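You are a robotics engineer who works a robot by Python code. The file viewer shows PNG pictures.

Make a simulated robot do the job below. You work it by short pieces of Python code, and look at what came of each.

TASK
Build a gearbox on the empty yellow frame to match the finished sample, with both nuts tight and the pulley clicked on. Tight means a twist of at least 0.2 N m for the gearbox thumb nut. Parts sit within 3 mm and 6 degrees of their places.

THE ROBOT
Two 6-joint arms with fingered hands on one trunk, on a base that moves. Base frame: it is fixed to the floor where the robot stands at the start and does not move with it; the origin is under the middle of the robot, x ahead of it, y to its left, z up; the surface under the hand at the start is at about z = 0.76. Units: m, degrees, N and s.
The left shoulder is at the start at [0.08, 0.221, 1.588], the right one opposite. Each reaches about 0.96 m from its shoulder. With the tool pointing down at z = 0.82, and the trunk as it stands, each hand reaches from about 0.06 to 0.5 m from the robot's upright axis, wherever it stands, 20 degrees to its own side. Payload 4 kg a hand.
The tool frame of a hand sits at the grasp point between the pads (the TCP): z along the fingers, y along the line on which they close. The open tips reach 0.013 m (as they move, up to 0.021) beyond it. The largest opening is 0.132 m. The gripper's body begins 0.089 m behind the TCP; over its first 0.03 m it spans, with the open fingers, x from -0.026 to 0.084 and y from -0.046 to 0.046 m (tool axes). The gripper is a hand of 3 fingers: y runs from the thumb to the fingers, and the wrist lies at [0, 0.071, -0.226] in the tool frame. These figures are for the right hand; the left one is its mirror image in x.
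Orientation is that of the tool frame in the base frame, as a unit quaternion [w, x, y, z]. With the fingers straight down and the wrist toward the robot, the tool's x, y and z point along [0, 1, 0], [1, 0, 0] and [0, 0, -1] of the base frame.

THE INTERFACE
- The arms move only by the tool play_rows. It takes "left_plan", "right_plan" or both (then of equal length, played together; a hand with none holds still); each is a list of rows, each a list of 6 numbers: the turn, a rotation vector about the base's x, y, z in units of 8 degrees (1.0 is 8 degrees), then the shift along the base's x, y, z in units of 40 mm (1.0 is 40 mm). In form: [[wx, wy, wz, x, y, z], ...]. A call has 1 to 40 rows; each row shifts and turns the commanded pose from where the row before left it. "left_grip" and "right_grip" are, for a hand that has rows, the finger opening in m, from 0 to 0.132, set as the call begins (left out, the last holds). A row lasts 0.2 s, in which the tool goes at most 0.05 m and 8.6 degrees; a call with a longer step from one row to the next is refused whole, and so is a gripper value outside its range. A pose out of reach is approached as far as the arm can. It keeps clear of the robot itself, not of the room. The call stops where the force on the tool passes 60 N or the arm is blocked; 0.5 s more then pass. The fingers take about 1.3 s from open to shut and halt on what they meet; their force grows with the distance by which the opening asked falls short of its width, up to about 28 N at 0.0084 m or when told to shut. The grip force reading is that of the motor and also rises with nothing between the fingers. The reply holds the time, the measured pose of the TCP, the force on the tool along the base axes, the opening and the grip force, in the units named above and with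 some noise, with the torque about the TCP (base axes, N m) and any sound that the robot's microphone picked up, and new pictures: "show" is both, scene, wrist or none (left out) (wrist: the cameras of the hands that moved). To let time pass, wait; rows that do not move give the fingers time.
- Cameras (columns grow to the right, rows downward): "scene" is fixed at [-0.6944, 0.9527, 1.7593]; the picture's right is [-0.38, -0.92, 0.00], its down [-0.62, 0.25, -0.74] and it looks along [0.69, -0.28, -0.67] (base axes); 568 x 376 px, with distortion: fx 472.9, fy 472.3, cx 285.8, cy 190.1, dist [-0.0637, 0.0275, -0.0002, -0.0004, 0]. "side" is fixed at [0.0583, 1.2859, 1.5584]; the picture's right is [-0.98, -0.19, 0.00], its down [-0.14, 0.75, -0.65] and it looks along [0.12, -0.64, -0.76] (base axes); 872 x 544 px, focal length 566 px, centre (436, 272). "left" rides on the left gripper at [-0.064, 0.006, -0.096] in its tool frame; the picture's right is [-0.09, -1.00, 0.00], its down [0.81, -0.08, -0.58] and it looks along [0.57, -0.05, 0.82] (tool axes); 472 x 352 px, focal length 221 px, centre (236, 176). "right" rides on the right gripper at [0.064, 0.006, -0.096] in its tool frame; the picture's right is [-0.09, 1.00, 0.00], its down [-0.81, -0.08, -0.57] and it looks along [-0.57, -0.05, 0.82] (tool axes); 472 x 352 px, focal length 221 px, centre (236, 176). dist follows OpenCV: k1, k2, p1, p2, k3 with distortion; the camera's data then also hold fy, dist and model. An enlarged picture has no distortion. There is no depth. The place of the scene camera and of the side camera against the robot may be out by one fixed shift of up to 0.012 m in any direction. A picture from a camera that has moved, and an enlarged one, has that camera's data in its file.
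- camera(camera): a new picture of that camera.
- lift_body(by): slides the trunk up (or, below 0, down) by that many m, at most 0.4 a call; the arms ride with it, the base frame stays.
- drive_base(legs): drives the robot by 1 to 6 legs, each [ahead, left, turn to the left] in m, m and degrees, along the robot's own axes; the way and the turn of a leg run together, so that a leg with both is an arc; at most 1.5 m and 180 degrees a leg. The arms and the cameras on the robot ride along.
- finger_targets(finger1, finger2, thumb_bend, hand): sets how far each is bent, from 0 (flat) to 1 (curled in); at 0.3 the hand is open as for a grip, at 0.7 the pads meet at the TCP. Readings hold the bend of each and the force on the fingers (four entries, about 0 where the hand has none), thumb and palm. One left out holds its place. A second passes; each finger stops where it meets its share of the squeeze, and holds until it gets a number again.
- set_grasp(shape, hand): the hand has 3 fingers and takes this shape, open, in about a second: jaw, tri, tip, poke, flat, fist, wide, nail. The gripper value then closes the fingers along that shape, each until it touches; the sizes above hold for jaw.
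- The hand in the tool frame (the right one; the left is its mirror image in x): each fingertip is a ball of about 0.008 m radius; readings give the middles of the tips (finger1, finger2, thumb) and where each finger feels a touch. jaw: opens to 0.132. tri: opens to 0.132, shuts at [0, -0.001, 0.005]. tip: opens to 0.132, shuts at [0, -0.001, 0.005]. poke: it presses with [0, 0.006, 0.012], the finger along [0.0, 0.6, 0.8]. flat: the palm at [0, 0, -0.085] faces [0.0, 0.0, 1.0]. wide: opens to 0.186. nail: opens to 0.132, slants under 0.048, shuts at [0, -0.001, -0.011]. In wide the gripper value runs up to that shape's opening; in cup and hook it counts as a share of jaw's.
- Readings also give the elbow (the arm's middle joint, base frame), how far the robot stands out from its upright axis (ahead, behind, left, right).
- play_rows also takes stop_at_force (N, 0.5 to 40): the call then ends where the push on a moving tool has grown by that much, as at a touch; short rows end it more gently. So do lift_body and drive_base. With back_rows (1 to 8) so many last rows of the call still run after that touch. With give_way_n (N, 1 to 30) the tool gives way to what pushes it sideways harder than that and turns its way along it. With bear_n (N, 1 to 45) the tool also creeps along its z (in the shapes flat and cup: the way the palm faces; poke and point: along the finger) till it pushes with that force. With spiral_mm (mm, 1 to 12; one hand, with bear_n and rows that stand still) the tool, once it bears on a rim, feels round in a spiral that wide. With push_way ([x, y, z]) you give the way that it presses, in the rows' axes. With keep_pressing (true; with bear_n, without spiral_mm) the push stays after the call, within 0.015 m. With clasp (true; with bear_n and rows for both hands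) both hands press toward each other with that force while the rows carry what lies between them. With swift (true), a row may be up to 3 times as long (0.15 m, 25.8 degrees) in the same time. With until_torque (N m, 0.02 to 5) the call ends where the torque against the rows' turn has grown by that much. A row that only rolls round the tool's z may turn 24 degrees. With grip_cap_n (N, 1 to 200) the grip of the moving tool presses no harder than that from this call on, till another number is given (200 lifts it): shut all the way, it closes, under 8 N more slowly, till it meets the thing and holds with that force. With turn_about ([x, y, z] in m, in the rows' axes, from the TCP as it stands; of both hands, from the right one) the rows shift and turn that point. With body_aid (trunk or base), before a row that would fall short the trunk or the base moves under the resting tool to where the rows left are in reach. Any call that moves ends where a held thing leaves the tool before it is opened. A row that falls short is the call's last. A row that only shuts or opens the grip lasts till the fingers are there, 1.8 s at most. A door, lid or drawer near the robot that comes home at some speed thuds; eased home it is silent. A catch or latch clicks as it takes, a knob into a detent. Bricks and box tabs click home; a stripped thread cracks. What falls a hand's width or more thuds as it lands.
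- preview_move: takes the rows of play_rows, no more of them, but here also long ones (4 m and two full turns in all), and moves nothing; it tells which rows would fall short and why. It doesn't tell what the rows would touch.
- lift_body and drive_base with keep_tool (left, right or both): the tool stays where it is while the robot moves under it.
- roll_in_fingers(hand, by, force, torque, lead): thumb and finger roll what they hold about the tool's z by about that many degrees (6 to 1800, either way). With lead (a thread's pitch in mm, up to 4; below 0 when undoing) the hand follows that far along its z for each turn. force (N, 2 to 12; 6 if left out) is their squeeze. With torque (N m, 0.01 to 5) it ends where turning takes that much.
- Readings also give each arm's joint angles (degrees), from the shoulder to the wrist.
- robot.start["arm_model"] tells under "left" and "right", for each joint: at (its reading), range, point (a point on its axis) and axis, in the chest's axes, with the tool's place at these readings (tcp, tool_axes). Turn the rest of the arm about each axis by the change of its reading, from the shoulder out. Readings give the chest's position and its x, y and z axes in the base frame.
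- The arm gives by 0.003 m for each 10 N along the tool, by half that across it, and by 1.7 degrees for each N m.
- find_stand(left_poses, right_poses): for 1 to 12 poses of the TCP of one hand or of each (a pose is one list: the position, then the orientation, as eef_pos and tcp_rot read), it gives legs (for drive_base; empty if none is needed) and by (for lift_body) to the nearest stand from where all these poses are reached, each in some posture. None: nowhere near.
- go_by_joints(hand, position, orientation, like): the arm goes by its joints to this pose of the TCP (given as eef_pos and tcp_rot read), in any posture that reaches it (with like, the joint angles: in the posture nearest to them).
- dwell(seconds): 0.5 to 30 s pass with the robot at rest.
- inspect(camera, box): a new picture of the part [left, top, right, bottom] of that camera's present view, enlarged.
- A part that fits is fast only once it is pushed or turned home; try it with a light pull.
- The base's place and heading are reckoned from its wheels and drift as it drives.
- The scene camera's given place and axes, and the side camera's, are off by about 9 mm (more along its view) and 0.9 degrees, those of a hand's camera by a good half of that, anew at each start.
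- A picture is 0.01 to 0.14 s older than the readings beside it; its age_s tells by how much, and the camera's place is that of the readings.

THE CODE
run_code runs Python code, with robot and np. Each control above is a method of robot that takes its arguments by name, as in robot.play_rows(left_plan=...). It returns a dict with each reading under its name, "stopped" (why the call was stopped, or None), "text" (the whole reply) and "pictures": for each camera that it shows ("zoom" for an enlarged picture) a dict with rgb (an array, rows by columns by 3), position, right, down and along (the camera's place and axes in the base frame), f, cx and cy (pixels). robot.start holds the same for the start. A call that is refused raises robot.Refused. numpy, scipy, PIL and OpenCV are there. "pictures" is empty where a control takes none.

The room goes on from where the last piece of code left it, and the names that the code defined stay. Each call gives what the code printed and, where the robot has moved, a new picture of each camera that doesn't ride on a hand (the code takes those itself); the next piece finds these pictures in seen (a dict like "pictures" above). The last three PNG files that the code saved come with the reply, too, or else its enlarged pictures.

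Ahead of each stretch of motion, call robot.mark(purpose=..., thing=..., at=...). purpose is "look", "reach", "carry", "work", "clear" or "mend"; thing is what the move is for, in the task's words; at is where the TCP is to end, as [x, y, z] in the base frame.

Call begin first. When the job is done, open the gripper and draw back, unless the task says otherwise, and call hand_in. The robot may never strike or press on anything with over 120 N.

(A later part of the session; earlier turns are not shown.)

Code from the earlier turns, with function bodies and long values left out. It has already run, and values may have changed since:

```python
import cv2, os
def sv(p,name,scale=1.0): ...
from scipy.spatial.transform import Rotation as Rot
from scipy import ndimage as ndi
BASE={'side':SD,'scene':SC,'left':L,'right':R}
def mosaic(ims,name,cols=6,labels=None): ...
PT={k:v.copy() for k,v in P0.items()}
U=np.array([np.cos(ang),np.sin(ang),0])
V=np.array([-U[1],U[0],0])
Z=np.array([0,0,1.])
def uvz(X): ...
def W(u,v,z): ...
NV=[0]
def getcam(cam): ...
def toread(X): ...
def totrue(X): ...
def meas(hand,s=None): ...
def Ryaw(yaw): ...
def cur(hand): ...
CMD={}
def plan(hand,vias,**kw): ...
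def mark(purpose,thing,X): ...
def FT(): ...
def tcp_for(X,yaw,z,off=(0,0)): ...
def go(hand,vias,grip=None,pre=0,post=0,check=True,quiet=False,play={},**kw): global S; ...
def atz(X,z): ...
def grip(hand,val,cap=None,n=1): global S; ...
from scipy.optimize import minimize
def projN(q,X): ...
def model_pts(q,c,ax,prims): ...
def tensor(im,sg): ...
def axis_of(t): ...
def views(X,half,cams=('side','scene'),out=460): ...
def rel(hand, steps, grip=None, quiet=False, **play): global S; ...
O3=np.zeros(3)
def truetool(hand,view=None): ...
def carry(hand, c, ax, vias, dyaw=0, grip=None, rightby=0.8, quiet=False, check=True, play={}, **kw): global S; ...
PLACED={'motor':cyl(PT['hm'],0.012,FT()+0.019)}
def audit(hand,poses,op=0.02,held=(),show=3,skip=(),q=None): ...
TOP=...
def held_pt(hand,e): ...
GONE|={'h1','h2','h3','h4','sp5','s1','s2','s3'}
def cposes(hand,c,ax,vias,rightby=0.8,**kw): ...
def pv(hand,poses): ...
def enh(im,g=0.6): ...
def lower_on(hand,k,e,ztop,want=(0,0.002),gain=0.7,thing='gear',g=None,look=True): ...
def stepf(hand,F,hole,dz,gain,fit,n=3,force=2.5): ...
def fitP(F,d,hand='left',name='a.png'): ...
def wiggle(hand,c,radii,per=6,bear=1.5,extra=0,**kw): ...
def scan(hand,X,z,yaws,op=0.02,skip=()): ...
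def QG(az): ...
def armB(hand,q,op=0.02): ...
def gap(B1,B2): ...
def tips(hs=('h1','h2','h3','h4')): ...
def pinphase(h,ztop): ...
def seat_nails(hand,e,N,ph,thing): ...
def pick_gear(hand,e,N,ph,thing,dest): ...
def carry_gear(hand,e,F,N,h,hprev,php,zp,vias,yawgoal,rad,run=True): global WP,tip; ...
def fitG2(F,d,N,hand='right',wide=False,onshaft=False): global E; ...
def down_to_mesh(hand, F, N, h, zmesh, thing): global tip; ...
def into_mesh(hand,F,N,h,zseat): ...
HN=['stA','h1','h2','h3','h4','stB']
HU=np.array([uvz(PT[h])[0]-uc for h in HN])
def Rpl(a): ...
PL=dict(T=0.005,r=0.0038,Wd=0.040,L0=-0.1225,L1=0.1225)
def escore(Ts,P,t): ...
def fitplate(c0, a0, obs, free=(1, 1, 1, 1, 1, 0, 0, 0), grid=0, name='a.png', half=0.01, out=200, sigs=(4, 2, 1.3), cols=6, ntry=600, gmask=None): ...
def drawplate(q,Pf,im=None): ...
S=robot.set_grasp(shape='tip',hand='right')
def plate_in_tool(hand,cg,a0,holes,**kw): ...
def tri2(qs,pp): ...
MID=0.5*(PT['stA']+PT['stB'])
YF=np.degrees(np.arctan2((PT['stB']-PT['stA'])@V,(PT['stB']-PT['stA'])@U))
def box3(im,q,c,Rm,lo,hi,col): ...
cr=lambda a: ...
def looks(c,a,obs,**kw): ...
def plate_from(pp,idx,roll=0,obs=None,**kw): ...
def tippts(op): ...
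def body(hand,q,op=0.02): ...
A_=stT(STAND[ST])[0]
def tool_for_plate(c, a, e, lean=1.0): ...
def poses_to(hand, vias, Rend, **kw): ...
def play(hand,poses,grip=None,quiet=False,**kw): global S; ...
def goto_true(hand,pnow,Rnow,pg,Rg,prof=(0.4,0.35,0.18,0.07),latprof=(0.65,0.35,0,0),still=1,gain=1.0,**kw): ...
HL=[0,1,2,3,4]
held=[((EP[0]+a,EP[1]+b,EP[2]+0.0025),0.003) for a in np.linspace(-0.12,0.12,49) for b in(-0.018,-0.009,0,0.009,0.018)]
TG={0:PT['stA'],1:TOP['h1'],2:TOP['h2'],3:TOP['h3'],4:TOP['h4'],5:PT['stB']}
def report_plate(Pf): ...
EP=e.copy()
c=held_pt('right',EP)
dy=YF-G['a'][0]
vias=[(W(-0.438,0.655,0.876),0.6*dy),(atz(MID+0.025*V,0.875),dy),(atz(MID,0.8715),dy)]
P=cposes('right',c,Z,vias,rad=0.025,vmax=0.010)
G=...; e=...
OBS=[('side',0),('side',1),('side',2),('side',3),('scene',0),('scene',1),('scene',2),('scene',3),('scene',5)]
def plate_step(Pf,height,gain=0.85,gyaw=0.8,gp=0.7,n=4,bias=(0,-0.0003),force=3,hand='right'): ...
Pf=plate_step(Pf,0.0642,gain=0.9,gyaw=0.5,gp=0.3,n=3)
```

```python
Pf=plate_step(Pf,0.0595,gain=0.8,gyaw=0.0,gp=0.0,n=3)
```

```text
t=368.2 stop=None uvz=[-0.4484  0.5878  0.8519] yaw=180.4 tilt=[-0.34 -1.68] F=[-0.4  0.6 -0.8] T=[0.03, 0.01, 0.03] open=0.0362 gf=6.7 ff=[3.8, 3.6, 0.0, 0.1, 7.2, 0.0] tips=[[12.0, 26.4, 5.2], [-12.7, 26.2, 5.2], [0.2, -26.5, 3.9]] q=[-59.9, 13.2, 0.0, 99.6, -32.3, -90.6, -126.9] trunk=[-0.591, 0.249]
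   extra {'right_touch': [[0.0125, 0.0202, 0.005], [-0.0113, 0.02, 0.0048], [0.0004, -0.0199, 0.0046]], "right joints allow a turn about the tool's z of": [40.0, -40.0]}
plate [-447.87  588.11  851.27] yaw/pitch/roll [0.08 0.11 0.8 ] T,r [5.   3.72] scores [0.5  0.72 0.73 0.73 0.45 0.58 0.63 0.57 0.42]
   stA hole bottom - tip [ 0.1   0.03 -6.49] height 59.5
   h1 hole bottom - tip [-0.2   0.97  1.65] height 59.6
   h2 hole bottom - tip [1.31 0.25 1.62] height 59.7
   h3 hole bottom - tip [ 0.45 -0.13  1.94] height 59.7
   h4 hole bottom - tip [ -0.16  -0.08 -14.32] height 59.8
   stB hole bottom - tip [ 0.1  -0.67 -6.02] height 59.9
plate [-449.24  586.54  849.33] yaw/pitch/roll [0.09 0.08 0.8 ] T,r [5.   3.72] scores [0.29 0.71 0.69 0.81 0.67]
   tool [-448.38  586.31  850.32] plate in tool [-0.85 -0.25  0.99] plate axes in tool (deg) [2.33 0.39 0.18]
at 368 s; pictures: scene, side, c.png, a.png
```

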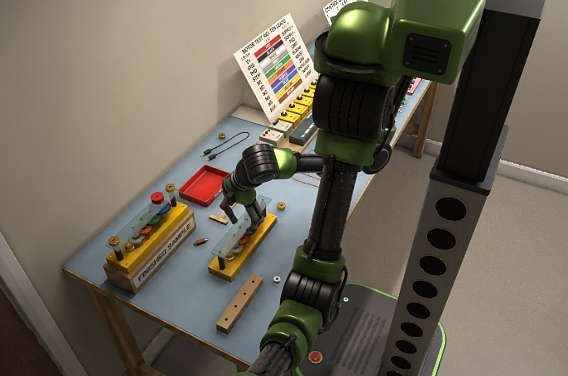

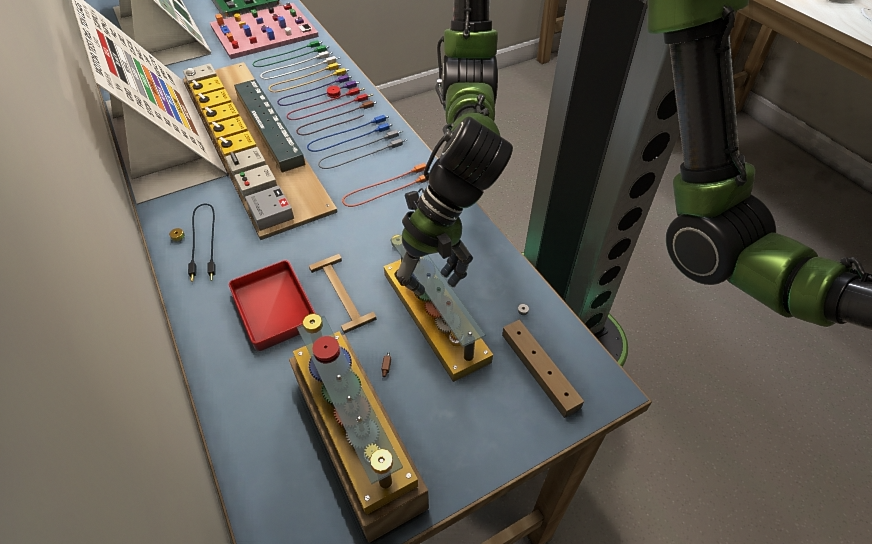

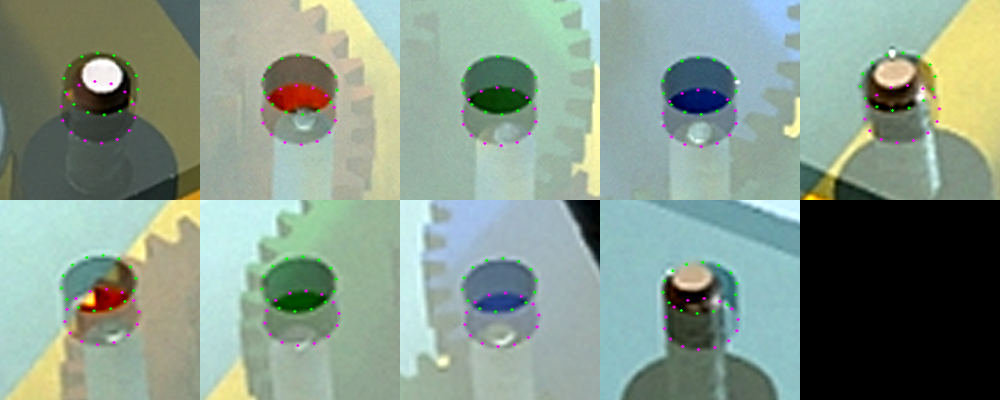

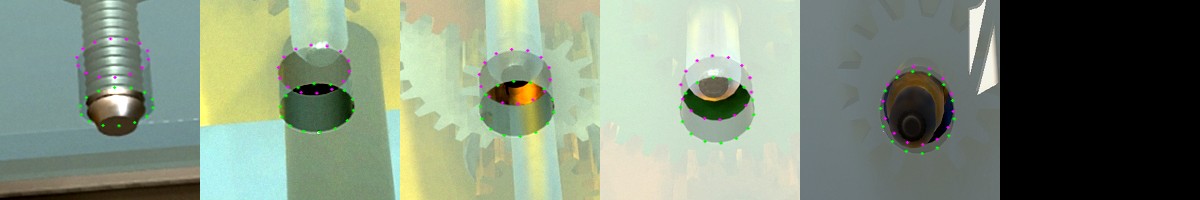

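```python
Pf=plate_step(Pf,0.0535,gain=0.0,gyaw=0.0,gp=0.0,n=4)
```

```text
t=369.4 stop=None uvz=[-0.4478  0.588   0.8458] yaw=180.3 tilt=[-0.44 -1.48] F=[ 0.4 -0.1  0. ] T=[0.0, -0.01, 0.01] open=0.0362 gf=7.0 ff=[3.6, 3.5, 0.1, 0.0, 7.2, 0.0] tips=[[12.0, 26.4, 5.2], [-12.7, 26.2, 5.2], [0.2, -26.5, 3.9]] q=[-59.8, 13.0, 0.0, 98.8, -32.3, -89.7, -126.4] trunk=[-0.591, 0.249]
   extra {'right_touch': [[0.0116, 0.0203, 0.0051], [-0.0118, 0.0195, 0.0048], [-0.0002, -0.0207, 0.0046]], "right joints allow a turn about the tool's z of": [40.0, -40.0]}
plate [-448.53  588.41  845.43] yaw/pitch/roll [0.11 0.12 0.8 ] T,r [5.   3.72] scores [0.48 0.66 0.65 0.66 0.41 0.6  0.58 0.54 0.37]
   stA hole bottom - tip [ -0.56   0.28 -12.35] height 53.6
   h1 hole bottom - tip [-0.86  1.25 -4.2 ] height 53.8
   h2 hole bottom - tip [ 0.64  0.55 -4.22] height 53.8
   h3 hole bottom - tip [-0.22  0.18 -3.89] height 53.9
   h4 hole bottom - tip [ -0.82   0.25 -20.15] height 54.0
   stB hole bottom - tip [ -0.56  -0.32 -11.83] height 54.1
plate [-449.48  588.89  845.92] yaw/pitch/roll [ 0.14 -0.15  0.8 ] T,r [5.   3.72] scores [0.27 0.63 0.59 0.78 0.66]
   tool [-448.56  588.64  847.04] plate in tool [-0.91 -0.28  1.11] plate axes in tool (deg) [2.29 0.17 0.2 ]
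at 369 s; pictures: scene, side, c.png, a.png
```

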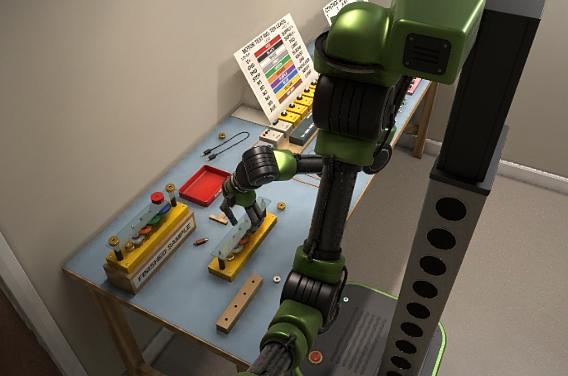

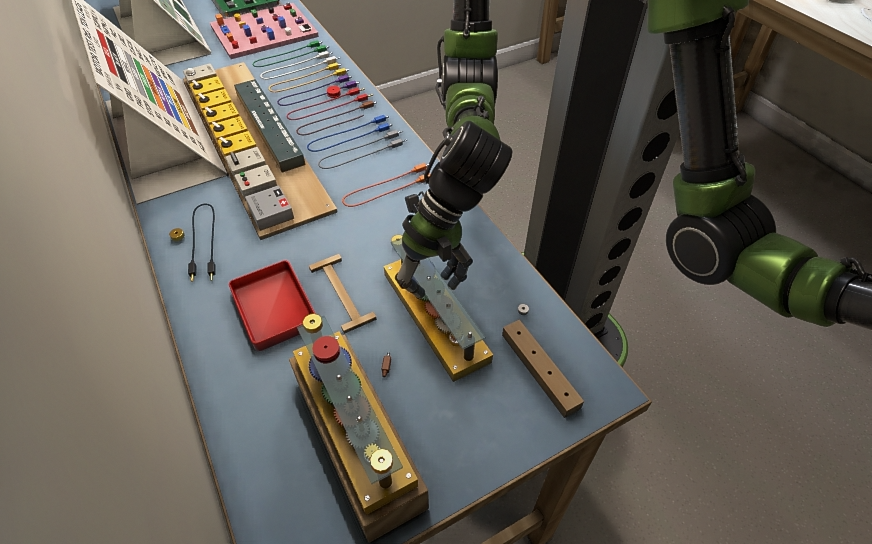

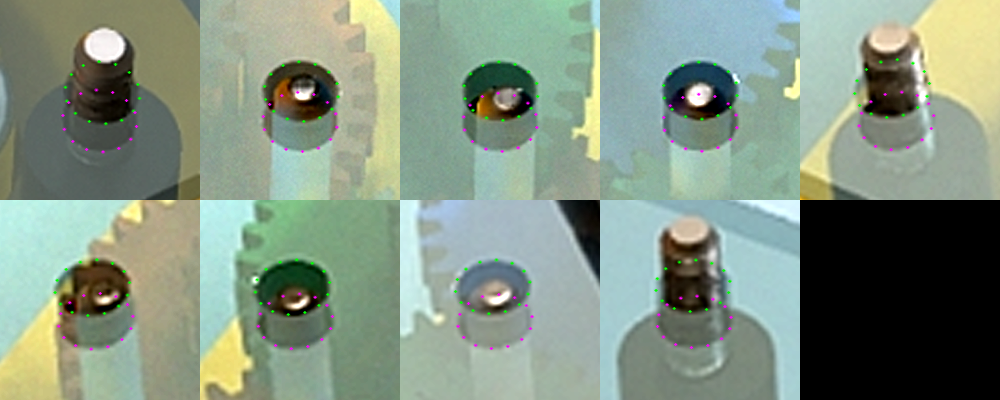

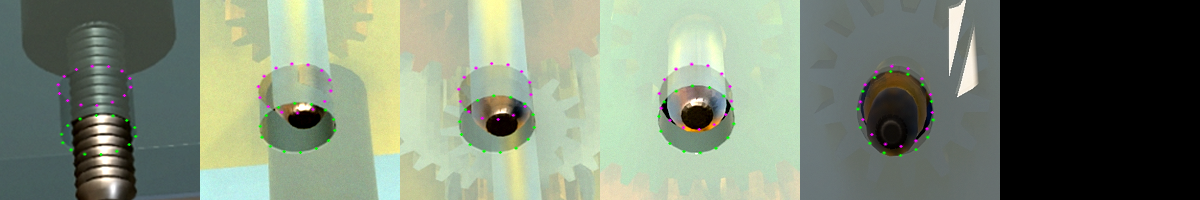

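```python
Pf=plate_step(Pf,0.0491,gain=0.5,gyaw=0.0,gp=0.0,n=3,bias=(0,0))
```

```text
t=370.4 stop=None uvz=[-0.4464  0.5885  0.8412] yaw=180.3 tilt=[-0.39 -1.58] F=[ 0.1  0.3 -1.3] T=[0.01, 0.02, 0.01] open=0.0362 gf=6.4 ff=[3.7, 3.7, 0.0, 0.0, 7.3, 0.0] tips=[[12.0, 26.4, 5.2], [-12.7, 26.2, 5.2], [0.2, -26.5, 3.9]] q=[-59.8, 12.7, 0.0, 98.4, -32.3, -89.1, -125.9] trunk=[-0.591, 0.249]
   extra {'right_touch': [[0.0125, 0.02, 0.0048], [-0.011, 0.0196, 0.0051], [-0.0004, -0.0205, 0.0039]], "right joints allow a turn about the tool's z of": [40.0, -40.0]}
plate [-447.83  588.1   840.52] yaw/pitch/roll [ 0.07 -0.    0.8 ] T,r [5.   3.72] scores [0.42 0.56 0.62 0.64 0.36 0.51 0.51 0.49 0.31]
   stA hole bottom - tip [  0.13   0.04 -17.02] height 48.9
   h1 hole bottom - tip [-0.17  0.97 -9.01] height 48.9
   h2 hole bottom - tip [ 1.33  0.25 -9.1 ] height 48.9
   h3 hole bottom - tip [ 0.47 -0.14 -8.85] height 48.9
   h4 hole bottom - tip [ -0.13  -0.1  -25.17] height 48.9
   stB hole bottom - tip [  0.13  -0.7  -16.97] height 48.9
plate [-448.7   588.64  839.64] yaw/pitch/roll [ 0.19 -0.06  0.8 ] T,r [5.   3.72] scores [0.26 0.47 0.5  0.64 0.51]
   tool [-447.83  588.38  840.48] plate in tool [-0.87 -0.29  0.84] plate axes in tool (deg) [2.37 0.22 0.13]
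at 370 s; pictures: scene, side, c.png, a.png
```

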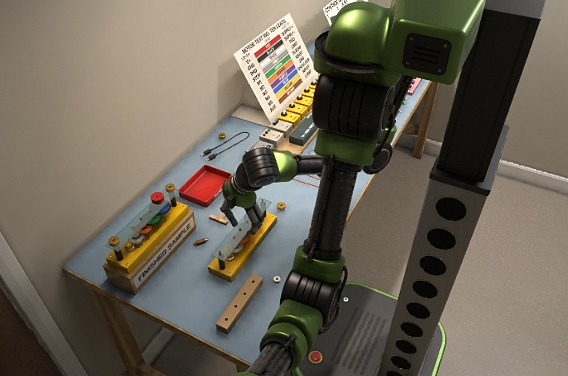

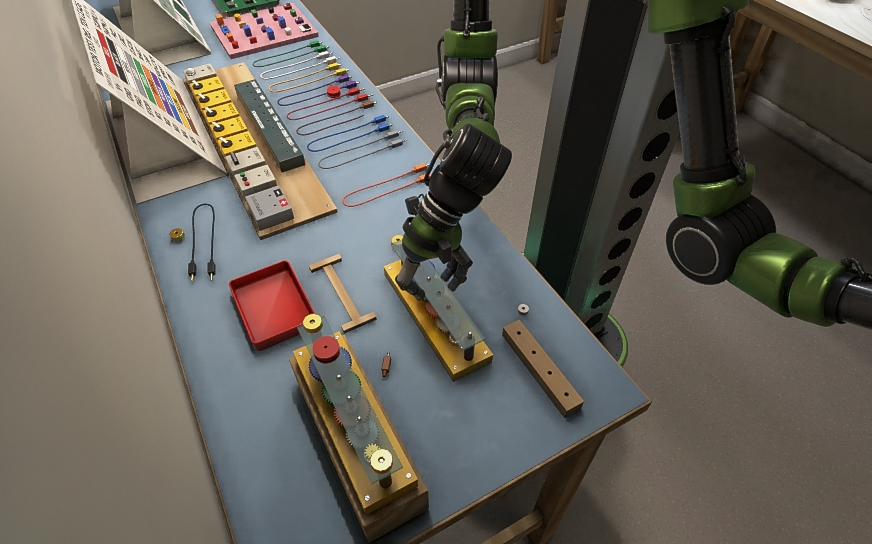

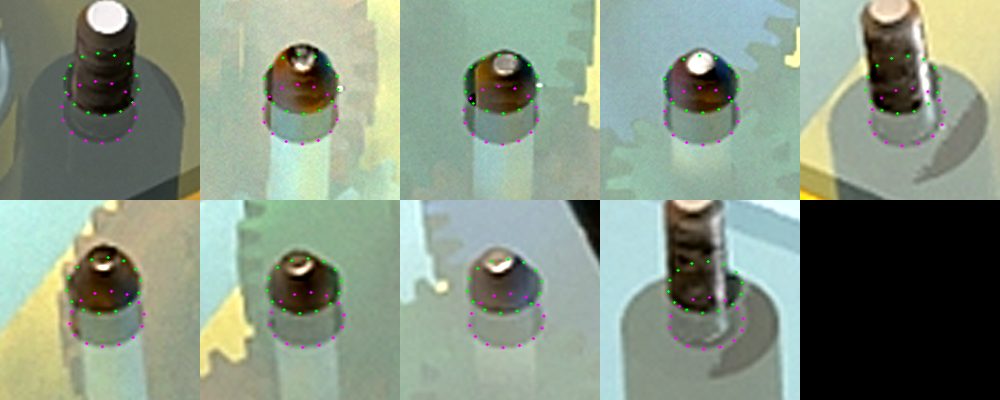

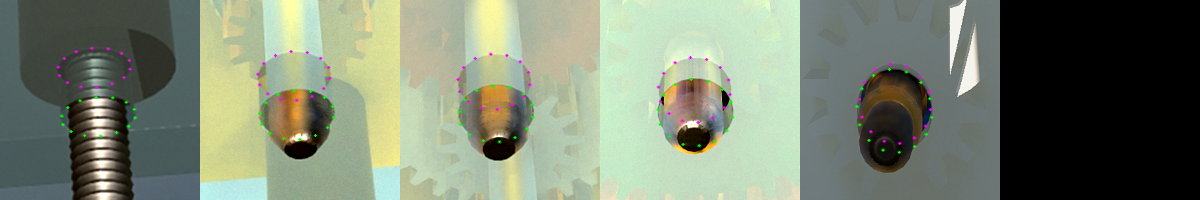

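```python
ims=[]
for X in(PT['nutA'],PT['nutB'],PT['SnA']):
    for q in views(X-0.008*Z,0.022,out=330): ims.append(enh(q['rgb'],.7))
mosaic(ims,'a.png',4); print(uvz(PT['SnA']),uvz(PT['SnB']),uvz(PT['Spul']))
```

```text
[-0.6982  0.7921  0.9262] [-0.4803  0.7932  0.9262] [-0.5321  0.793   0.9335]
at 370 s; pictures: a.png
```

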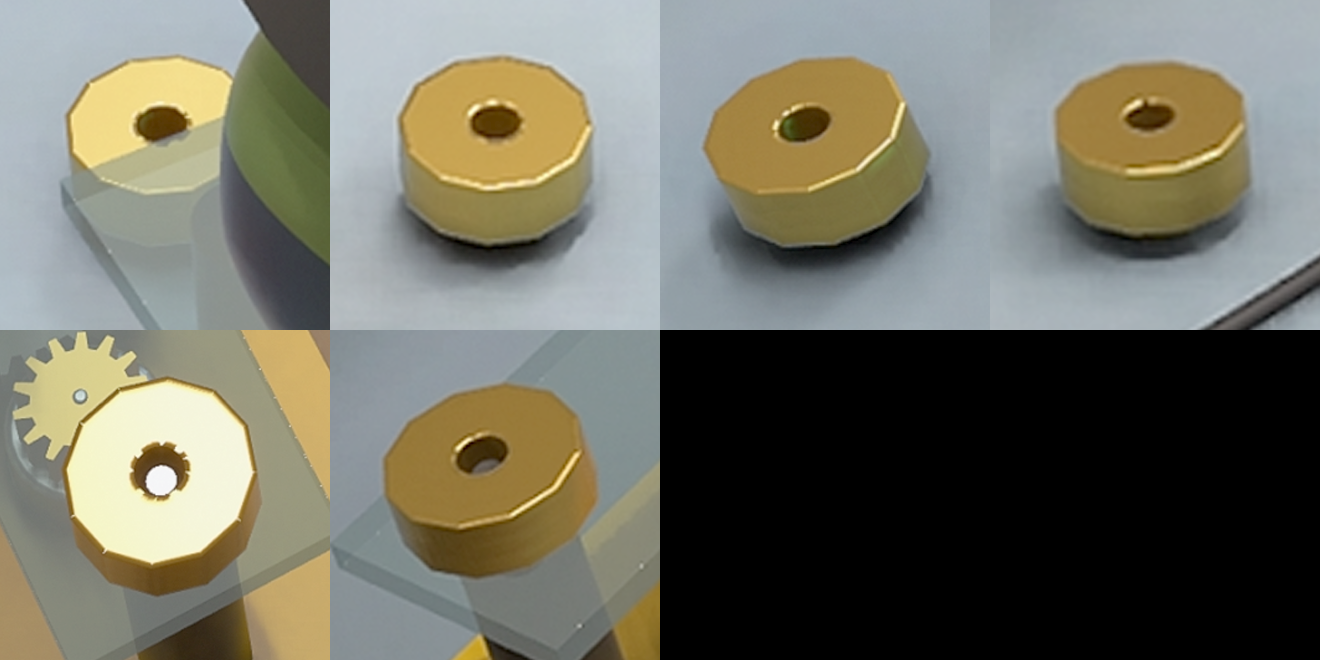

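```python
NUT=dict(R=13.0,h=10.0,rb=3.3)
def fitnut(top,cams=('side','scene'),t0=(0,0),ph0=None,ref=None,grid=(1.5,1.5,1.5),gt=0.0,name='a.png',shape=False,ntry=1200,new=False,quiet=False):
    qs=views(top-0.004*Z,0.021,cams,out=440); x0=np.r_[0,0,0,t0,ph0 or 0,NUT['R'],NUT['h'],NUT['rb']].astype(float)
    fr=np.array([1,1,1,gt>0,gt>0,1,shape,shape,shape],bool); st=np.array([1,1,1,2,2,3,.5,1,.3])
    def pose(x): return top+(x[0]*U+x[1]*V+x[2]*Z)/1000,axis_of(x[3:5])
    def model(q,x):
        c,ax=pose(x); e1=U-ax*(U@ax); e1/=np.linalg.norm(e1); e2=np.cross(ax,e1); a=np.radians(x[5]+30*np.arange(13)); Vx=x[6]/1000*(np.cos(a)[:,None]*e1+np.sin(a)[:,None]*e2)
        nrm=Vx[:-1]+Vx[1:]; vis=np.einsum('ij,ij->i',nrm/np.linalg.norm(nrm,axis=1)[:,None],(lambda d:d/np.linalg.norm(d,axis=1)[:,None])(q['position']-c-nrm/2))>0.12
        P=[];T=[];t=np.array([.2,.4,.6,.8])[None,:,None]
        for dz,m in((0,np.ones(12,bool)),(-x[7]/1000,vis)):
            pp=projN(q,c+dz*ax+Vx); A_,B_=pp[:-1][m],pp[1:][m]; P.append((A_[:,None]+(B_-A_)[:,None]*t).reshape(-1,2)); T.append(np.repeat(B_-A_,4,0))
        pc=model_pts(q,c,ax,[('circ',0,x[8])])[0]; return np.vstack(P+[pc]),np.vstack(T+[np.gradient(pc,axis=0)])
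    def mk(sg):
        Ts=[tensor(q['rgb'],sg) for q in qs]
        def cost(y):
            x=x0.copy(); x[fr]=y; return -np.mean([escore(T_,*model(q,x)).mean() for q,T_ in zip(qs,Ts)])
        return cost
    c1,c2=mk(3),mk(1.5); rng=np.random.default_rng(0); sp=np.r_[grid,gt,gt,15 if ph0 is None else 3,0,0,0][fr]; y0=x0[fr]
    C=sorted([y0]+[y0+rng.uniform(-1,1,len(y0))*sp for _ in range(ntry)],key=c1)[:5]
    nm=lambda c,y,s:minimize(c,y,method='Nelder-Mead',options=dict(initial_simplex=np.vstack([y,y+np.diag(s*st[fr])]),xatol=0.02,fatol=1e-5,maxfev=400))
    rs=sorted([nm(c1,y,0.5) for y in C],key=lambda r:r.fun)[:2]; r=min([nm(c2,r.x,0.2) for r in rs],key=lambda r:r.fun); x=x0.copy(); x[fr]=r.x; c,ax=pose(x); ims=[]
    for q in qs:
        im=enh(q['rgb'],.75)
        for p_ in model(q,x)[0]: cv2.circle(im,tuple(((p_-.5)*16).astype(int).tolist()),18,(0,0,255),-1,cv2.LINE_AA,4)
        ims.append(im)
    sv(np.hstack(ims),name); F=dict(top=c,c=c-0.016*ax,ax=ax,tilt=x[3:5].copy(),ph=(x[5]+15)%30-15,score=-r.fun,shape=x[6:]); ref=O3 if ref is None else ref
    if not quiet: print('nut top',(uvz(c-ref)*1000).round(2),'foot',(uvz(F['c']-ref)*1000).round(2),'tilt',F['tilt'].round(2),'vertex phase',round(F['ph'],1),'shape',x[6:].round(2),round(-r.fun,2))
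    return F
NB=fitnut(PT['nutB'],shape=True,name='b.png'); NS=fitnut(PT['SnA'],shape=True,name='b.png'); NA=fitnut(PT['nutA'],shape=True,name='c.png')
q=views(PT['stA']-0.008*Z,0.012,('right',),out=600)[0]; im=enh(q['rgb'],.7)
hs=np.arange(-16,0.1,0.05); ee=(q['position']-PT['stA'])*[1,1,0]; ee/=np.linalg.norm(ee)
off=G['c']-Pf['c']; P=projN(q,PT['stA']+off+hs[:,None]*Z/1000+0.003*ee); prof=ndi.map_coordinates(q['rgb'].astype(float).mean(2),[P[:,1]-.5,P[:,0]-.5],order=1)
for k in range(0,len(hs),40): cv2.circle(im,tuple((P[k]-.5).astype(int).tolist()),2,(0,255,0),-1)
sv(im,'a.png'); m=(hs>-11.5)&(hs<-2.5); pr=prof[m]-ndi.gaussian_filter1d(prof,20)[m]
per=np.arange(0.5,3,0.01); amp=[abs((pr*np.exp(2j*np.pi*hs[m]/p_)).sum()) for p_ in per]; print('pitch',per[np.argmax(amp)])
```

```text
nut top [-46.99 933.3  776.49] foot [-46.99 933.3  760.49] tilt [0. 0.] vertex phase -9.0 shape [12.97  9.97  3.21] 0.76
nut top [-697.78  792.28  925.55] foot [-697.78  792.28  909.55] tilt [0. 0.] vertex phase 1.6 shape [12.81 10.08  3.29] 0.71
nut top [-267.35  569.79  776.87] foot [-267.35  569.79  760.87] tilt [0. 0.] vertex phase -7.0 shape [12.93 10.29  3.28] 0.69
pitch 0.5
at 370 s; pictures: b.png, c.png, a.png
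```

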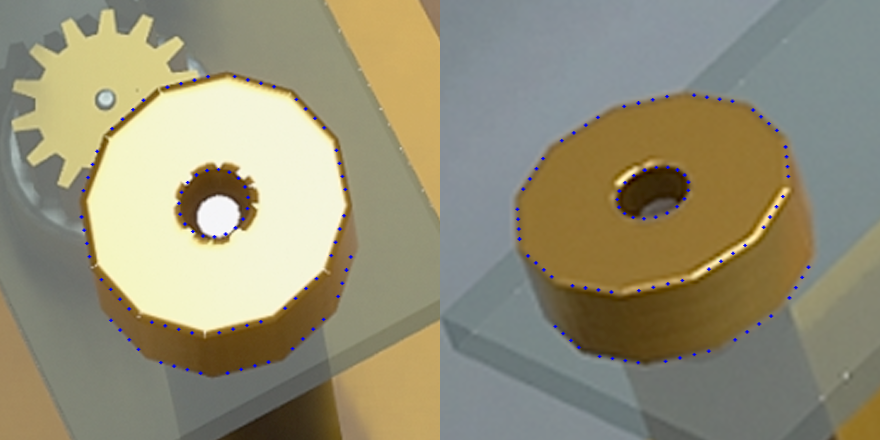

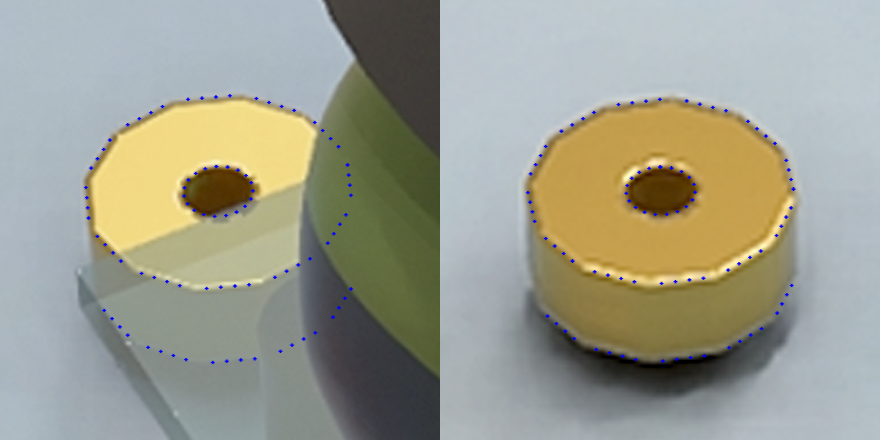

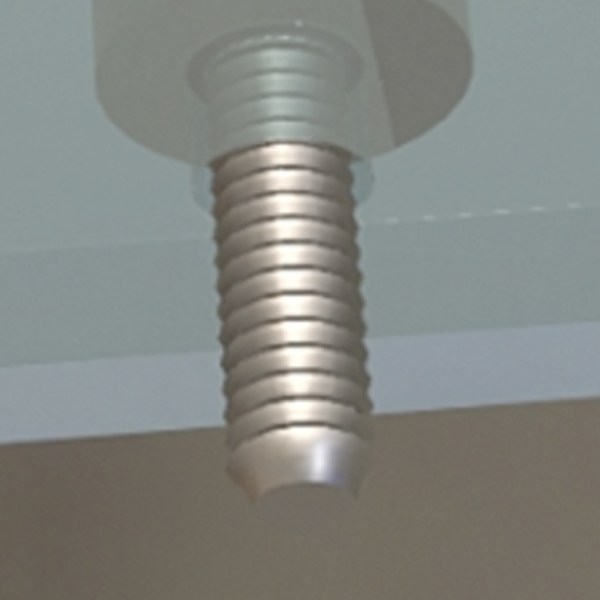

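```python
NUT.update(R=12.95,h=10.0,rb=3.25); HNUT=0.015
PT['nutA']=NA['top'].copy(); PT['nutB']=NB['top'].copy()
PLACED['plate']=('box',np.array([-0.5696,0.568,FT()+0.049]),np.array([-0.3262,0.609,FT()+0.054]))
c0=cur('right'); yn=178
hov=tcp_for(PT['nutA'],yn,PT['nutA'][2]+0.025,(0,0.0019))
vias=[(atz(hov-0.05*U,0.884),yn),(atz(hov,0.85),yn),(hov,yn)]
CM0=CMD['right']; CMD['right']=(toread(atz(c0[:3]+0.004*U,0.878)),CM0[1])
P=plan('right',vias,rad=0.03,vmax=0.036); print(len(P)); q_=audit('right',P+[(toread(atz(hov,0.7775)),Ryaw(yn))],0.034,show=1,skip=('nutA',))
CMD['right']=CM0
for h,ys in(('stB',(170,180,190)),('stA',(170,180,190,200))):
    for y in ys:
        P=[(toread(tcp_for(PT[h],y,z,(0,0.002))),Ryaw(y)) for z in(0.885,0.857)]; print(h,y,pv('right',P)); audit('right',P[1:],0.03,skip=('stA','stB'))
```

```text
8
0 [-0.426  0.585  0.879] [ -59   12    0  105  -32  -94 -131] dq 7 0.0 (24, 'plate', 15)  other arm 165
1 [-0.391  0.581  0.881] [ -57    8    0  112  -32  -95 -132] dq 6 0.0 (13, 'sh4', 14)  other arm 179
2 [-0.356  0.576  0.882] [ -55    3    0  117  -32  -95 -134] dq 6 0.0 (23, 'stB', 14)  other arm 197
3 [-0.321  0.573  0.88 ] [ -52   -1    0  122  -31  -95 -136] dq 5 0.0 (21, 'stB', 14)  other arm 217
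4 [-0.289  0.572  0.864] [ -49   -6    0  124  -29  -91 -137] dq 5 0.0 (30, 'plate', 7)  other arm 244
5 [-0.269  0.572  0.836] [ -46  -10    0  123  -29  -85 -136] dq 6 0.0 (41, 'plate', 7)  other arm 269
6 [-0.267  0.572  0.813] [ -46  -11    0  120  -29  -81 -134] dq 4 0.0 (36, 'table', 15)  other arm 278
7 [-0.267  0.572  0.802] [ -46  -12    0  118  -29  -80 -133] dq 2 0.0 (25, 'table', 15)  other arm 282
8 [-0.267  0.572  0.778] [ -46  -12    0  115  -30  -76 -131] dq 4 0.0 (1, 'table', 1)  other arm 293
stB 170 every row is in reach
0 [-0.339  0.591  0.857] [ -53    2    0  114  -35  -94 -127] dq 15 0.0 (3, 'plate', 8)  other arm 218
stB 180 every row is in reach
0 [-0.339  0.591  0.857] [ -52    1    0  116  -30  -89 -135] dq 17 0.0 (4, 'plate', 8)  other arm 224
stB 190 every row is in reach
0 [-0.339  0.591  0.857] [ -50   -1    0  117  -25  -85 -144] dq 19 0.0 (4, 'plate', 1)  other arm 231
stA 170 every row is in reach
0 [-0.557  0.59   0.857] [ -66   31    0   73  -39  -92 -109] dq 25 0.0 (4, 'plate', 8)  other arm 121
stA 180 every row is in reach
0 [-0.557  0.59   0.857] [ -66   29    0   76  -36  -87 -118] dq 22 0.0 (4, 'plate', 0)  other arm 122
stA 190 every row is in reach
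0 [-0.557  0.59   0.857] [ -65   27    0   79  -32  -82 -127] dq 19 0.0 (3, 'plate', 1)  other arm 125
stA 200 every row is in reach
0 [-0.558  0.59   0.857] [ -64   26    0   82  -27  -78 -137] dq 17 0.0 (2, 'plate', 1)  other arm 130
at 370 s; pictures: scene, side
```

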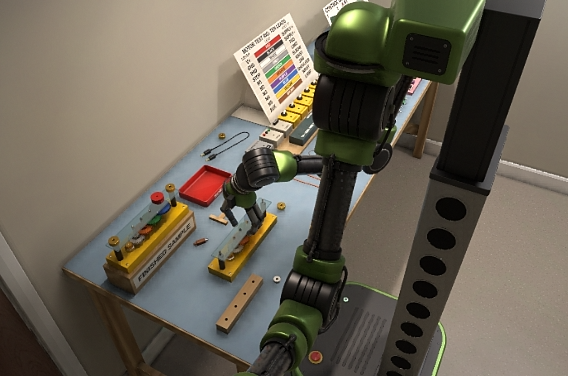

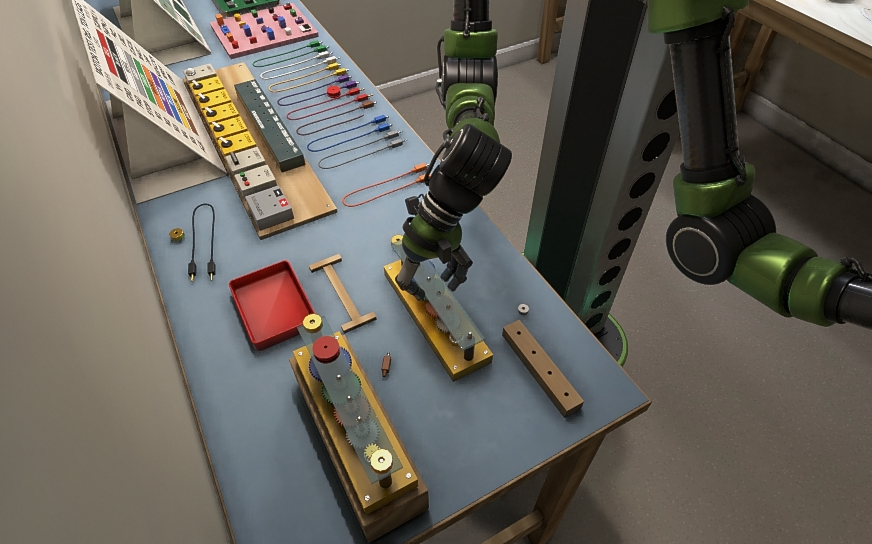

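```python
mark('clear','plate',atz(c0[:3],0.87))
grip('right',0.050)
mark('reach','thumb nut',hov)
vias=[(atz(c0[:3]+0.006*U,0.872),180),(W(-0.31,0.585,0.878),yn),(atz(hov,0.845),yn),(hov,yn)]
P=plan('right',vias,rad=0.02,vmax=0.036); audit('right',P,0.05,show=1,skip=('nutA',))
go('right',vias,rad=0.02,vmax=0.036)
def nut_in_tool(hand,X,**kw):
    getcam(hand); NV[0]+=1; p,Rt=truetool(hand)
    G=fitnut(X,(hand,),quiet=True,**kw); e=Rt.T@(G['top']-p); print('   nut in tool',(e*1000).round(2),'axis in tool',np.degrees((Rt.T@G['ax'])[:2]).round(2),'tilt',G['tilt'].round(2),'phase',round(G['ph'],1),'score',round(G['score'],2)); return G,e,p,Rt
G,e,p,Rt=nut_in_tool('right',PT['nutA'],ph0=NA['ph'],grid=(3,3,2.5))
Pf=fitplate(Pf['c'],(Pf['a'][0],0,0),[('side',i) for i in range(6)]+[('scene',i) for i in range(4)],free=(1,1,1,1,1,0,0,0),grid=0.7,name='c.png',cols=5,ntry=300); report_plate(Pf)
```

```text
t=371.5 stop=None uvz=[-0.4462  0.5884  0.8411] yaw=180.5 tilt=[-0.29 -1.53] F=[ 0.3 -0.6 -0.1] T=[-0.02, 0.0, -0.02] open=0.0489 gf=0.1 ff=[0.0, 0.0, 0.0, 0.0, 0.0, 0.0] tips=[[12.4, 32.5, 5.3], [-12.0, 32.6, 5.6], [-0.3, -34.3, 4.6]] q=[-59.8, 12.7, 0.0, 98.4, -32.3, -89.1, -126.0] trunk=[-0.591, 0.249]
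   extra {'left_mean force': [0.11, -0.25, -0.08], 'right_mean force': [-0.12, -0.03, 0.06], "right joints allow a turn about the tool's z of": [40.0, -40.0]}
0 [-0.444  0.587  0.858] [ -60   13    0  100  -32  -91 -128] dq 2 0.0 (9, 'plate', 14)  other arm 165
1 [-0.417  0.587  0.873] [ -58   11    0  106  -32  -94 -130] dq 6 0.0 (22, 'plate', 14)  other arm 172
2 [-0.383  0.586  0.875] [ -56    7    0  111  -32  -94 -132] dq 5 0.0 (22, 'sh4', 14)  other arm 189
3 [-0.35   0.586  0.876] [ -53    3    0  116  -31  -94 -135] dq 5 0.0 (25, 'plate', 15)  other arm 209
4 [-0.316  0.584  0.876] [ -50   -1    0  121  -30  -93 -137] dq 4 0.0 (26, 'plate', 15)  other arm 229
5 [-0.287  0.578  0.86 ] [ -48   -6    0  123  -29  -90 -137] dq 5 0.0 (30, 'plate', 7)  other arm 251
6 [-0.268  0.572  0.834] [ -46  -10    0  123  -29  -85 -136] dq 5 0.0 (46, 'plate', 7)  other arm 270
7 [-0.267  0.572  0.812] [ -46  -11    0  120  -29  -81 -134] dq 4 0.0 (35, 'table', 15)  other arm 279
8 [-0.267  0.572  0.802] [ -46  -12    0  118  -29  -80 -133] dq 2 0.0 (25, 'table', 15)  other arm 283
9 rows; off target mm [ 0.1  0.7 -1. ]
t=373.7 stop=None uvz=[-0.2672  0.5724  0.8009] yaw=177.8 tilt=[-0.1  -0.05] F=[ 0.6 -0.2  0. ] T=[0.02, 0.01, 0.04] open=0.0492 gf=0.1 ff=[0.0, 0.0, 0.0, 0.0, 0.1, 0.0] tips=[[12.4, 32.5, 5.3], [-12.0, 32.6, 5.6], [-0.3, -34.3, 4.6]] q=[-46.4, -11.8, 0.0, 118.8, -29.3, -79.6, -132.8] trunk=[-0.591, 0.249]
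   extra {"right joints allow a turn about the tool's z of": [50.0, -30.0]}
   nut in tool [-0.29  2.84 25.38] axis in tool [0.03 0.16] tilt [0. 0.] phase -7.6 score 0.78
plate [-447.75  588.16  840.52] yaw/pitch/roll [ 0.14 -0.07  0.  ] T,r [5.   3.72] scores [0.39 0.42 0.57 0.59 0.53 0.34 0.27 0.45 0.48 0.51]
   stA hole bottom - tip [  0.2   -0.09 -16.91] height 49.1
   h1 hole bottom - tip [-0.1   0.91 -8.97] height 49.0
   h2 hole bottom - tip [ 1.41  0.23 -9.09] height 49.0
   h3 hole bottom - tip [ 0.55 -0.12 -8.88] height 48.9
   h4 hole bottom - tip [ -0.06  -0.04 -25.24] height 48.9
   stB hole bottom - tip [  0.2   -0.58 -17.09] height 48.8
at 374 s; pictures: scene, side, a.png, c.png
```

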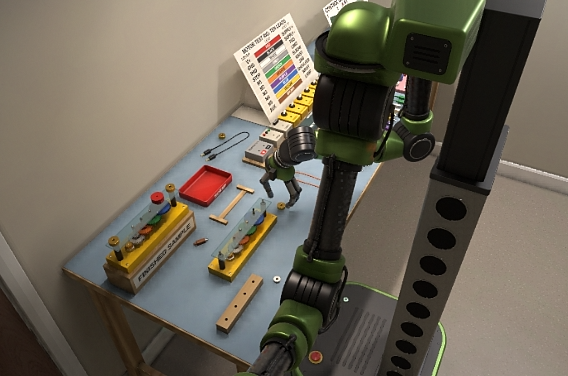

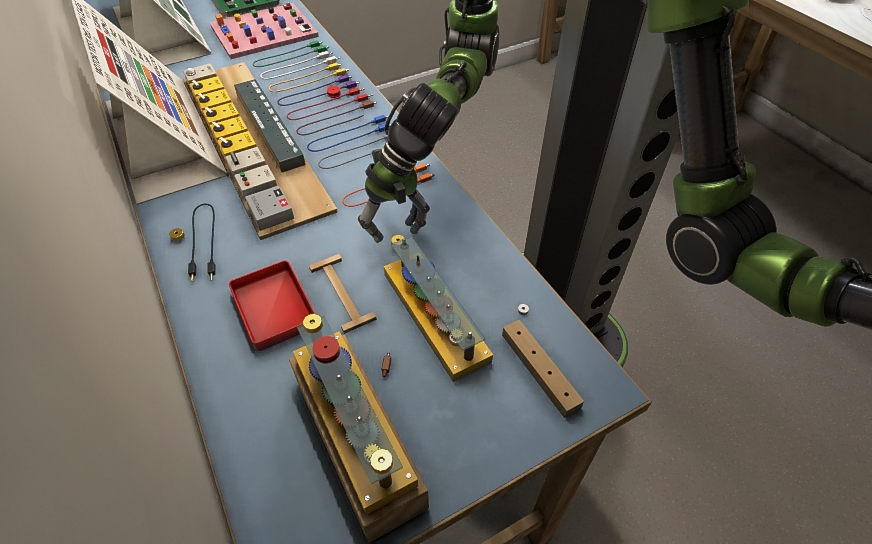

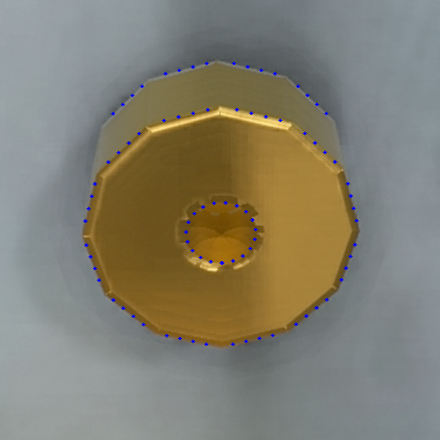

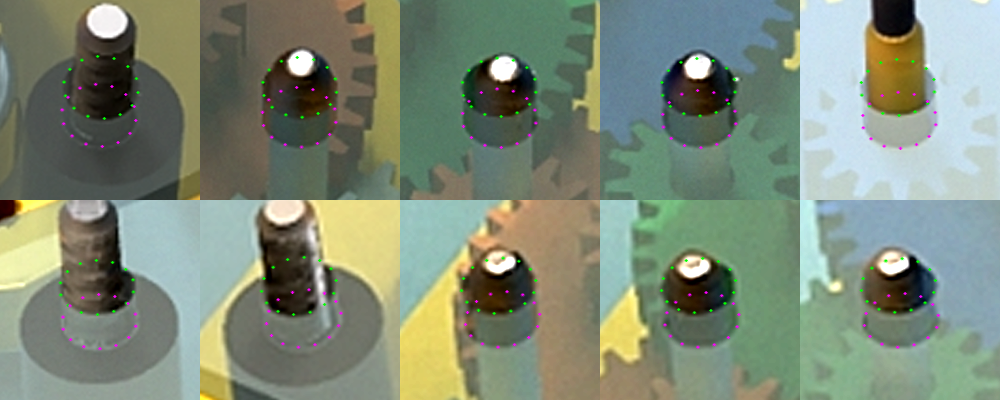

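```python
def seat_nut(hand,G,e,Rt,Xtrue,ztop=0.0006):
    d=Rt@np.array([e[0],e[1]-0.0019,0])*0.9; d[2]=-(e[2]-ztop)
    mark('reach','thumb nut',cur(hand)[:3]+d)
    rel(hand,[(d*[0.7,0.7,0.3],O3),(d*[0.3,0.3,0.35],O3),(d*[0,0,0.25],O3),(d*[0,0,0.1],O3),(O3,O3)],grip=0.032)
    return nut_in_tool(hand,Xtrue,ph0=G['ph'],grid=(2.5,2.5,2.5))
G,e,p,Rt=seat_nut('right',G,e,Rt,PT['nutA'])
```

```text
t=375.1 stop=None uvz=[-0.2668  0.5717  0.7773] yaw=177.8 tilt=[-0.1  -0.05] F=[0.7 1.  0.1] T=[-0.02, 0.0, 0.0] open=0.0309 gf=0.0 ff=[0.0, 0.0, 0.0, 0.0, 0.1, 0.0] tips=[[11.8, 23.7, 5.0], [-12.2, 23.0, 4.4], [-0.2, -23.4, 4.0]] q=[-46.5, -12.5, 0.0, 115.2, -29.9, -75.9, -130.5] trunk=[-0.591, 0.249]
   extra {"right joints allow a turn about the tool's z of": [60.0, -30.0]}
   nut in tool [-0.51  1.52  0.35] axis in tool [-0.08  0.08] tilt [0. 0.] phase -7.1 score 0.77
at 375 s; pictures: scene, side, a.png
```

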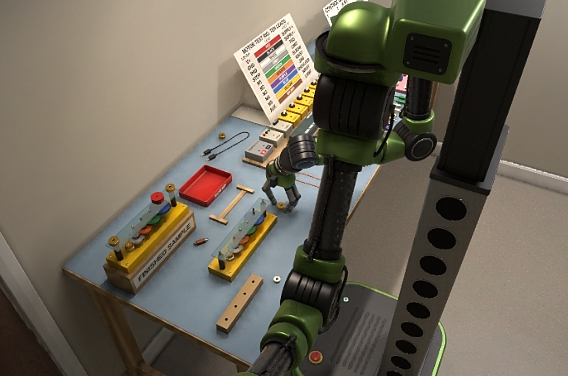

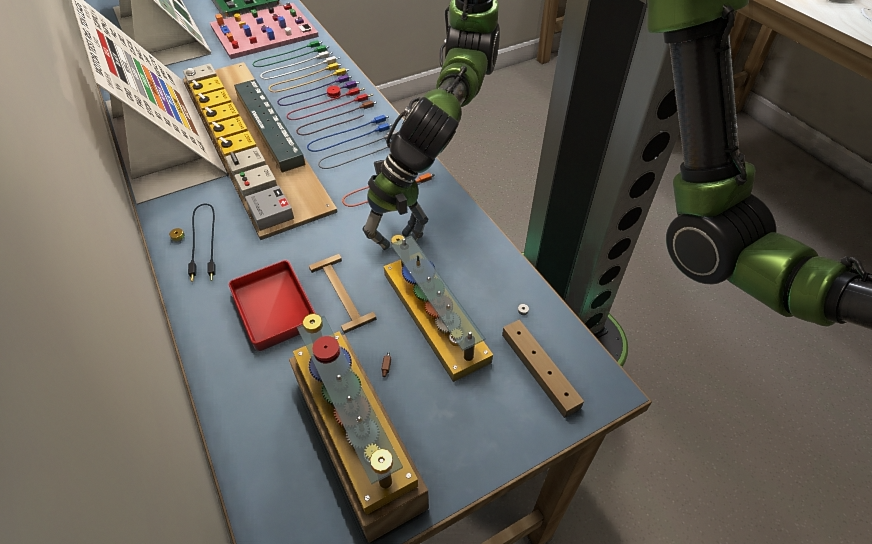

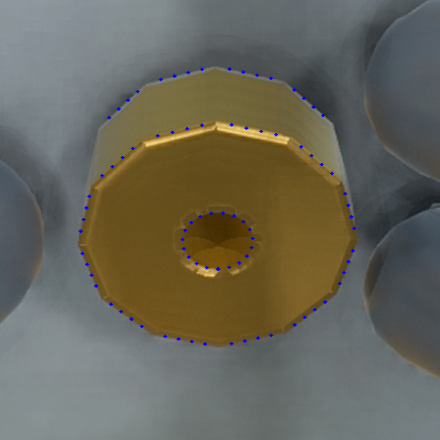

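```python
def pick_nut(hand,G,dest):
    grip(hand,0.0,cap=6)
    G,e,p,Rt=nut_in_tool(hand,G['top'],grid=(1.5,1.5,1),gt=2)
    ff=S[hand+'_finger forces']
    if min(ff[0],ff[1])>1.5 and ff[4]>4:
        mark('carry','thumb nut',dest)
        rel(hand,[(x*Z,O3) for x in(0.003,0.007,0.008,0.007)])
        G,e,p,Rt=nut_in_tool(hand,G['top']+0.025*Z,ph0=G['ph'],grid=(2,2,2),gt=4,ntry=2500)
    return G,e,p,Rt
G,e,p,Rt=pick_nut('right',G,PT['stB']+0.015*Z); GONE.add('nutA')
```

```text
t=376.4 stop=None uvz=[-0.2672  0.5714  0.7772] yaw=177.8 tilt=[-0.1  -0.05] F=[ 0.4 -0.1 -0.6] T=[-0.03, 0.03, 0.02] open=0.0175 gf=4.4 ff=[1.5, 3.3, 0.0, 0.1, 4.8, 0.1] tips=[[11.7, 18.6, 4.6], [-12.6, 18.4, 6.4], [0.4, -17.0, 3.4]] q=[-46.6, -12.5, 0.0, 115.2, -29.9, -75.9, -130.4] trunk=[-0.591, 0.249]
   extra {'left_mean force': [0.31, 0.07, -0.2], 'right_mean force': [-0.12, 0.19, 0.43], 'right_touch': [[0.0076, 0.0121, 0.0048], [-0.0081, 0.0135, 0.0057], [0.0006, -0.0102, 0.0043]], "right joints allow a turn about the tool's z of": [60.0, -30.0]}
   nut in tool [-0.34  2.59  0.38] axis in tool [-0.44  3.16] tilt [-0.47 -3.07] phase -8.9 score 0.68
at 376 s; pictures: scene, side, a.png
```

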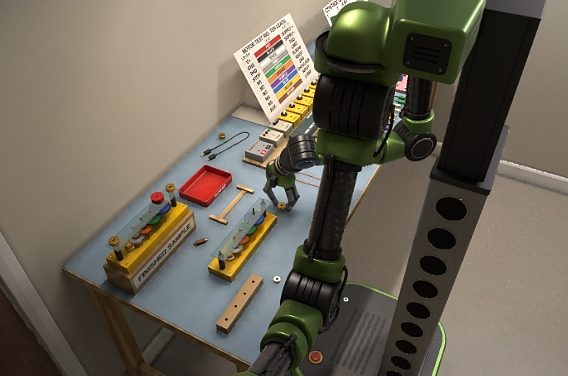

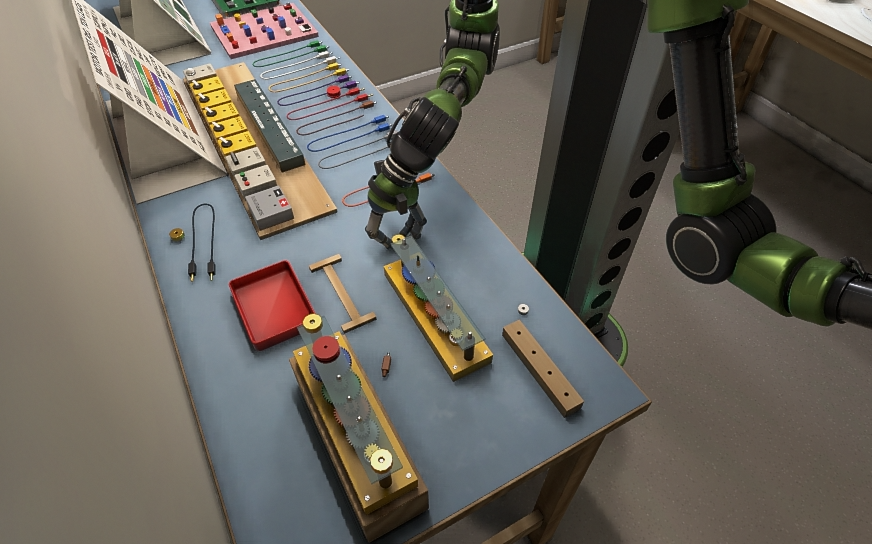

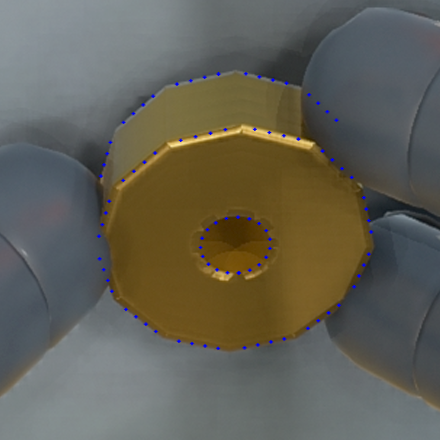

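```python
mark('carry','thumb nut',PT['stB']+0.015*Z)
rel('right',[(x*Z,O3) for x in(0.001,0.004,0.007,0.008,0.006)])
G,e,p,Rt=nut_in_tool('right',G['top']+0.026*Z,ph0=G['ph'],t0=G['tilt'],grid=(2,2,2),gt=4,ntry=2500)
N2=fitnut(G['top'],t0=G['tilt'],ph0=G['ph'],gt=2,grid=(2,2,2),name='b.png')
```

```text
t=377.9 stop=None uvz=[-0.2658  0.5707  0.8029] yaw=177.8 tilt=[-0.1  -0.05] F=[ 0.  -0.3  0.1] T=[0.05, 0.01, -0.03] open=0.0175 gf=5.8 ff=[2.4, 4.0, 0.0, 0.0, 5.9, 0.0] tips=[[11.2, 17.1, 4.8], [-12.6, 18.4, 6.4], [0.4, -17.0, 3.4]] q=[-46.7, -12.1, 0.0, 119.2, -29.5, -79.9, -132.6] trunk=[-0.591, 0.249]
   extra {'right_touch': [[0.0079, 0.0123, 0.0049], [-0.0077, 0.0132, 0.0059], [0.0014, -0.0091, 0.0036]], "right joints allow a turn about the tool's z of": [50.0, -30.0]}
   nut in tool [-1.3   2.65  1.26] axis in tool [-2.86  2.45] tilt [-2.93 -2.31] phase -8.1 score 0.57
nut top [-266.91  567.52  803.11] foot [-266.63  567.91  787.12] tilt [-1.01 -1.39] vertex phase -11.2 shape [12.95 10.    3.25] 0.63
at 378 s; pictures: scene, side, a.png, b.png
```

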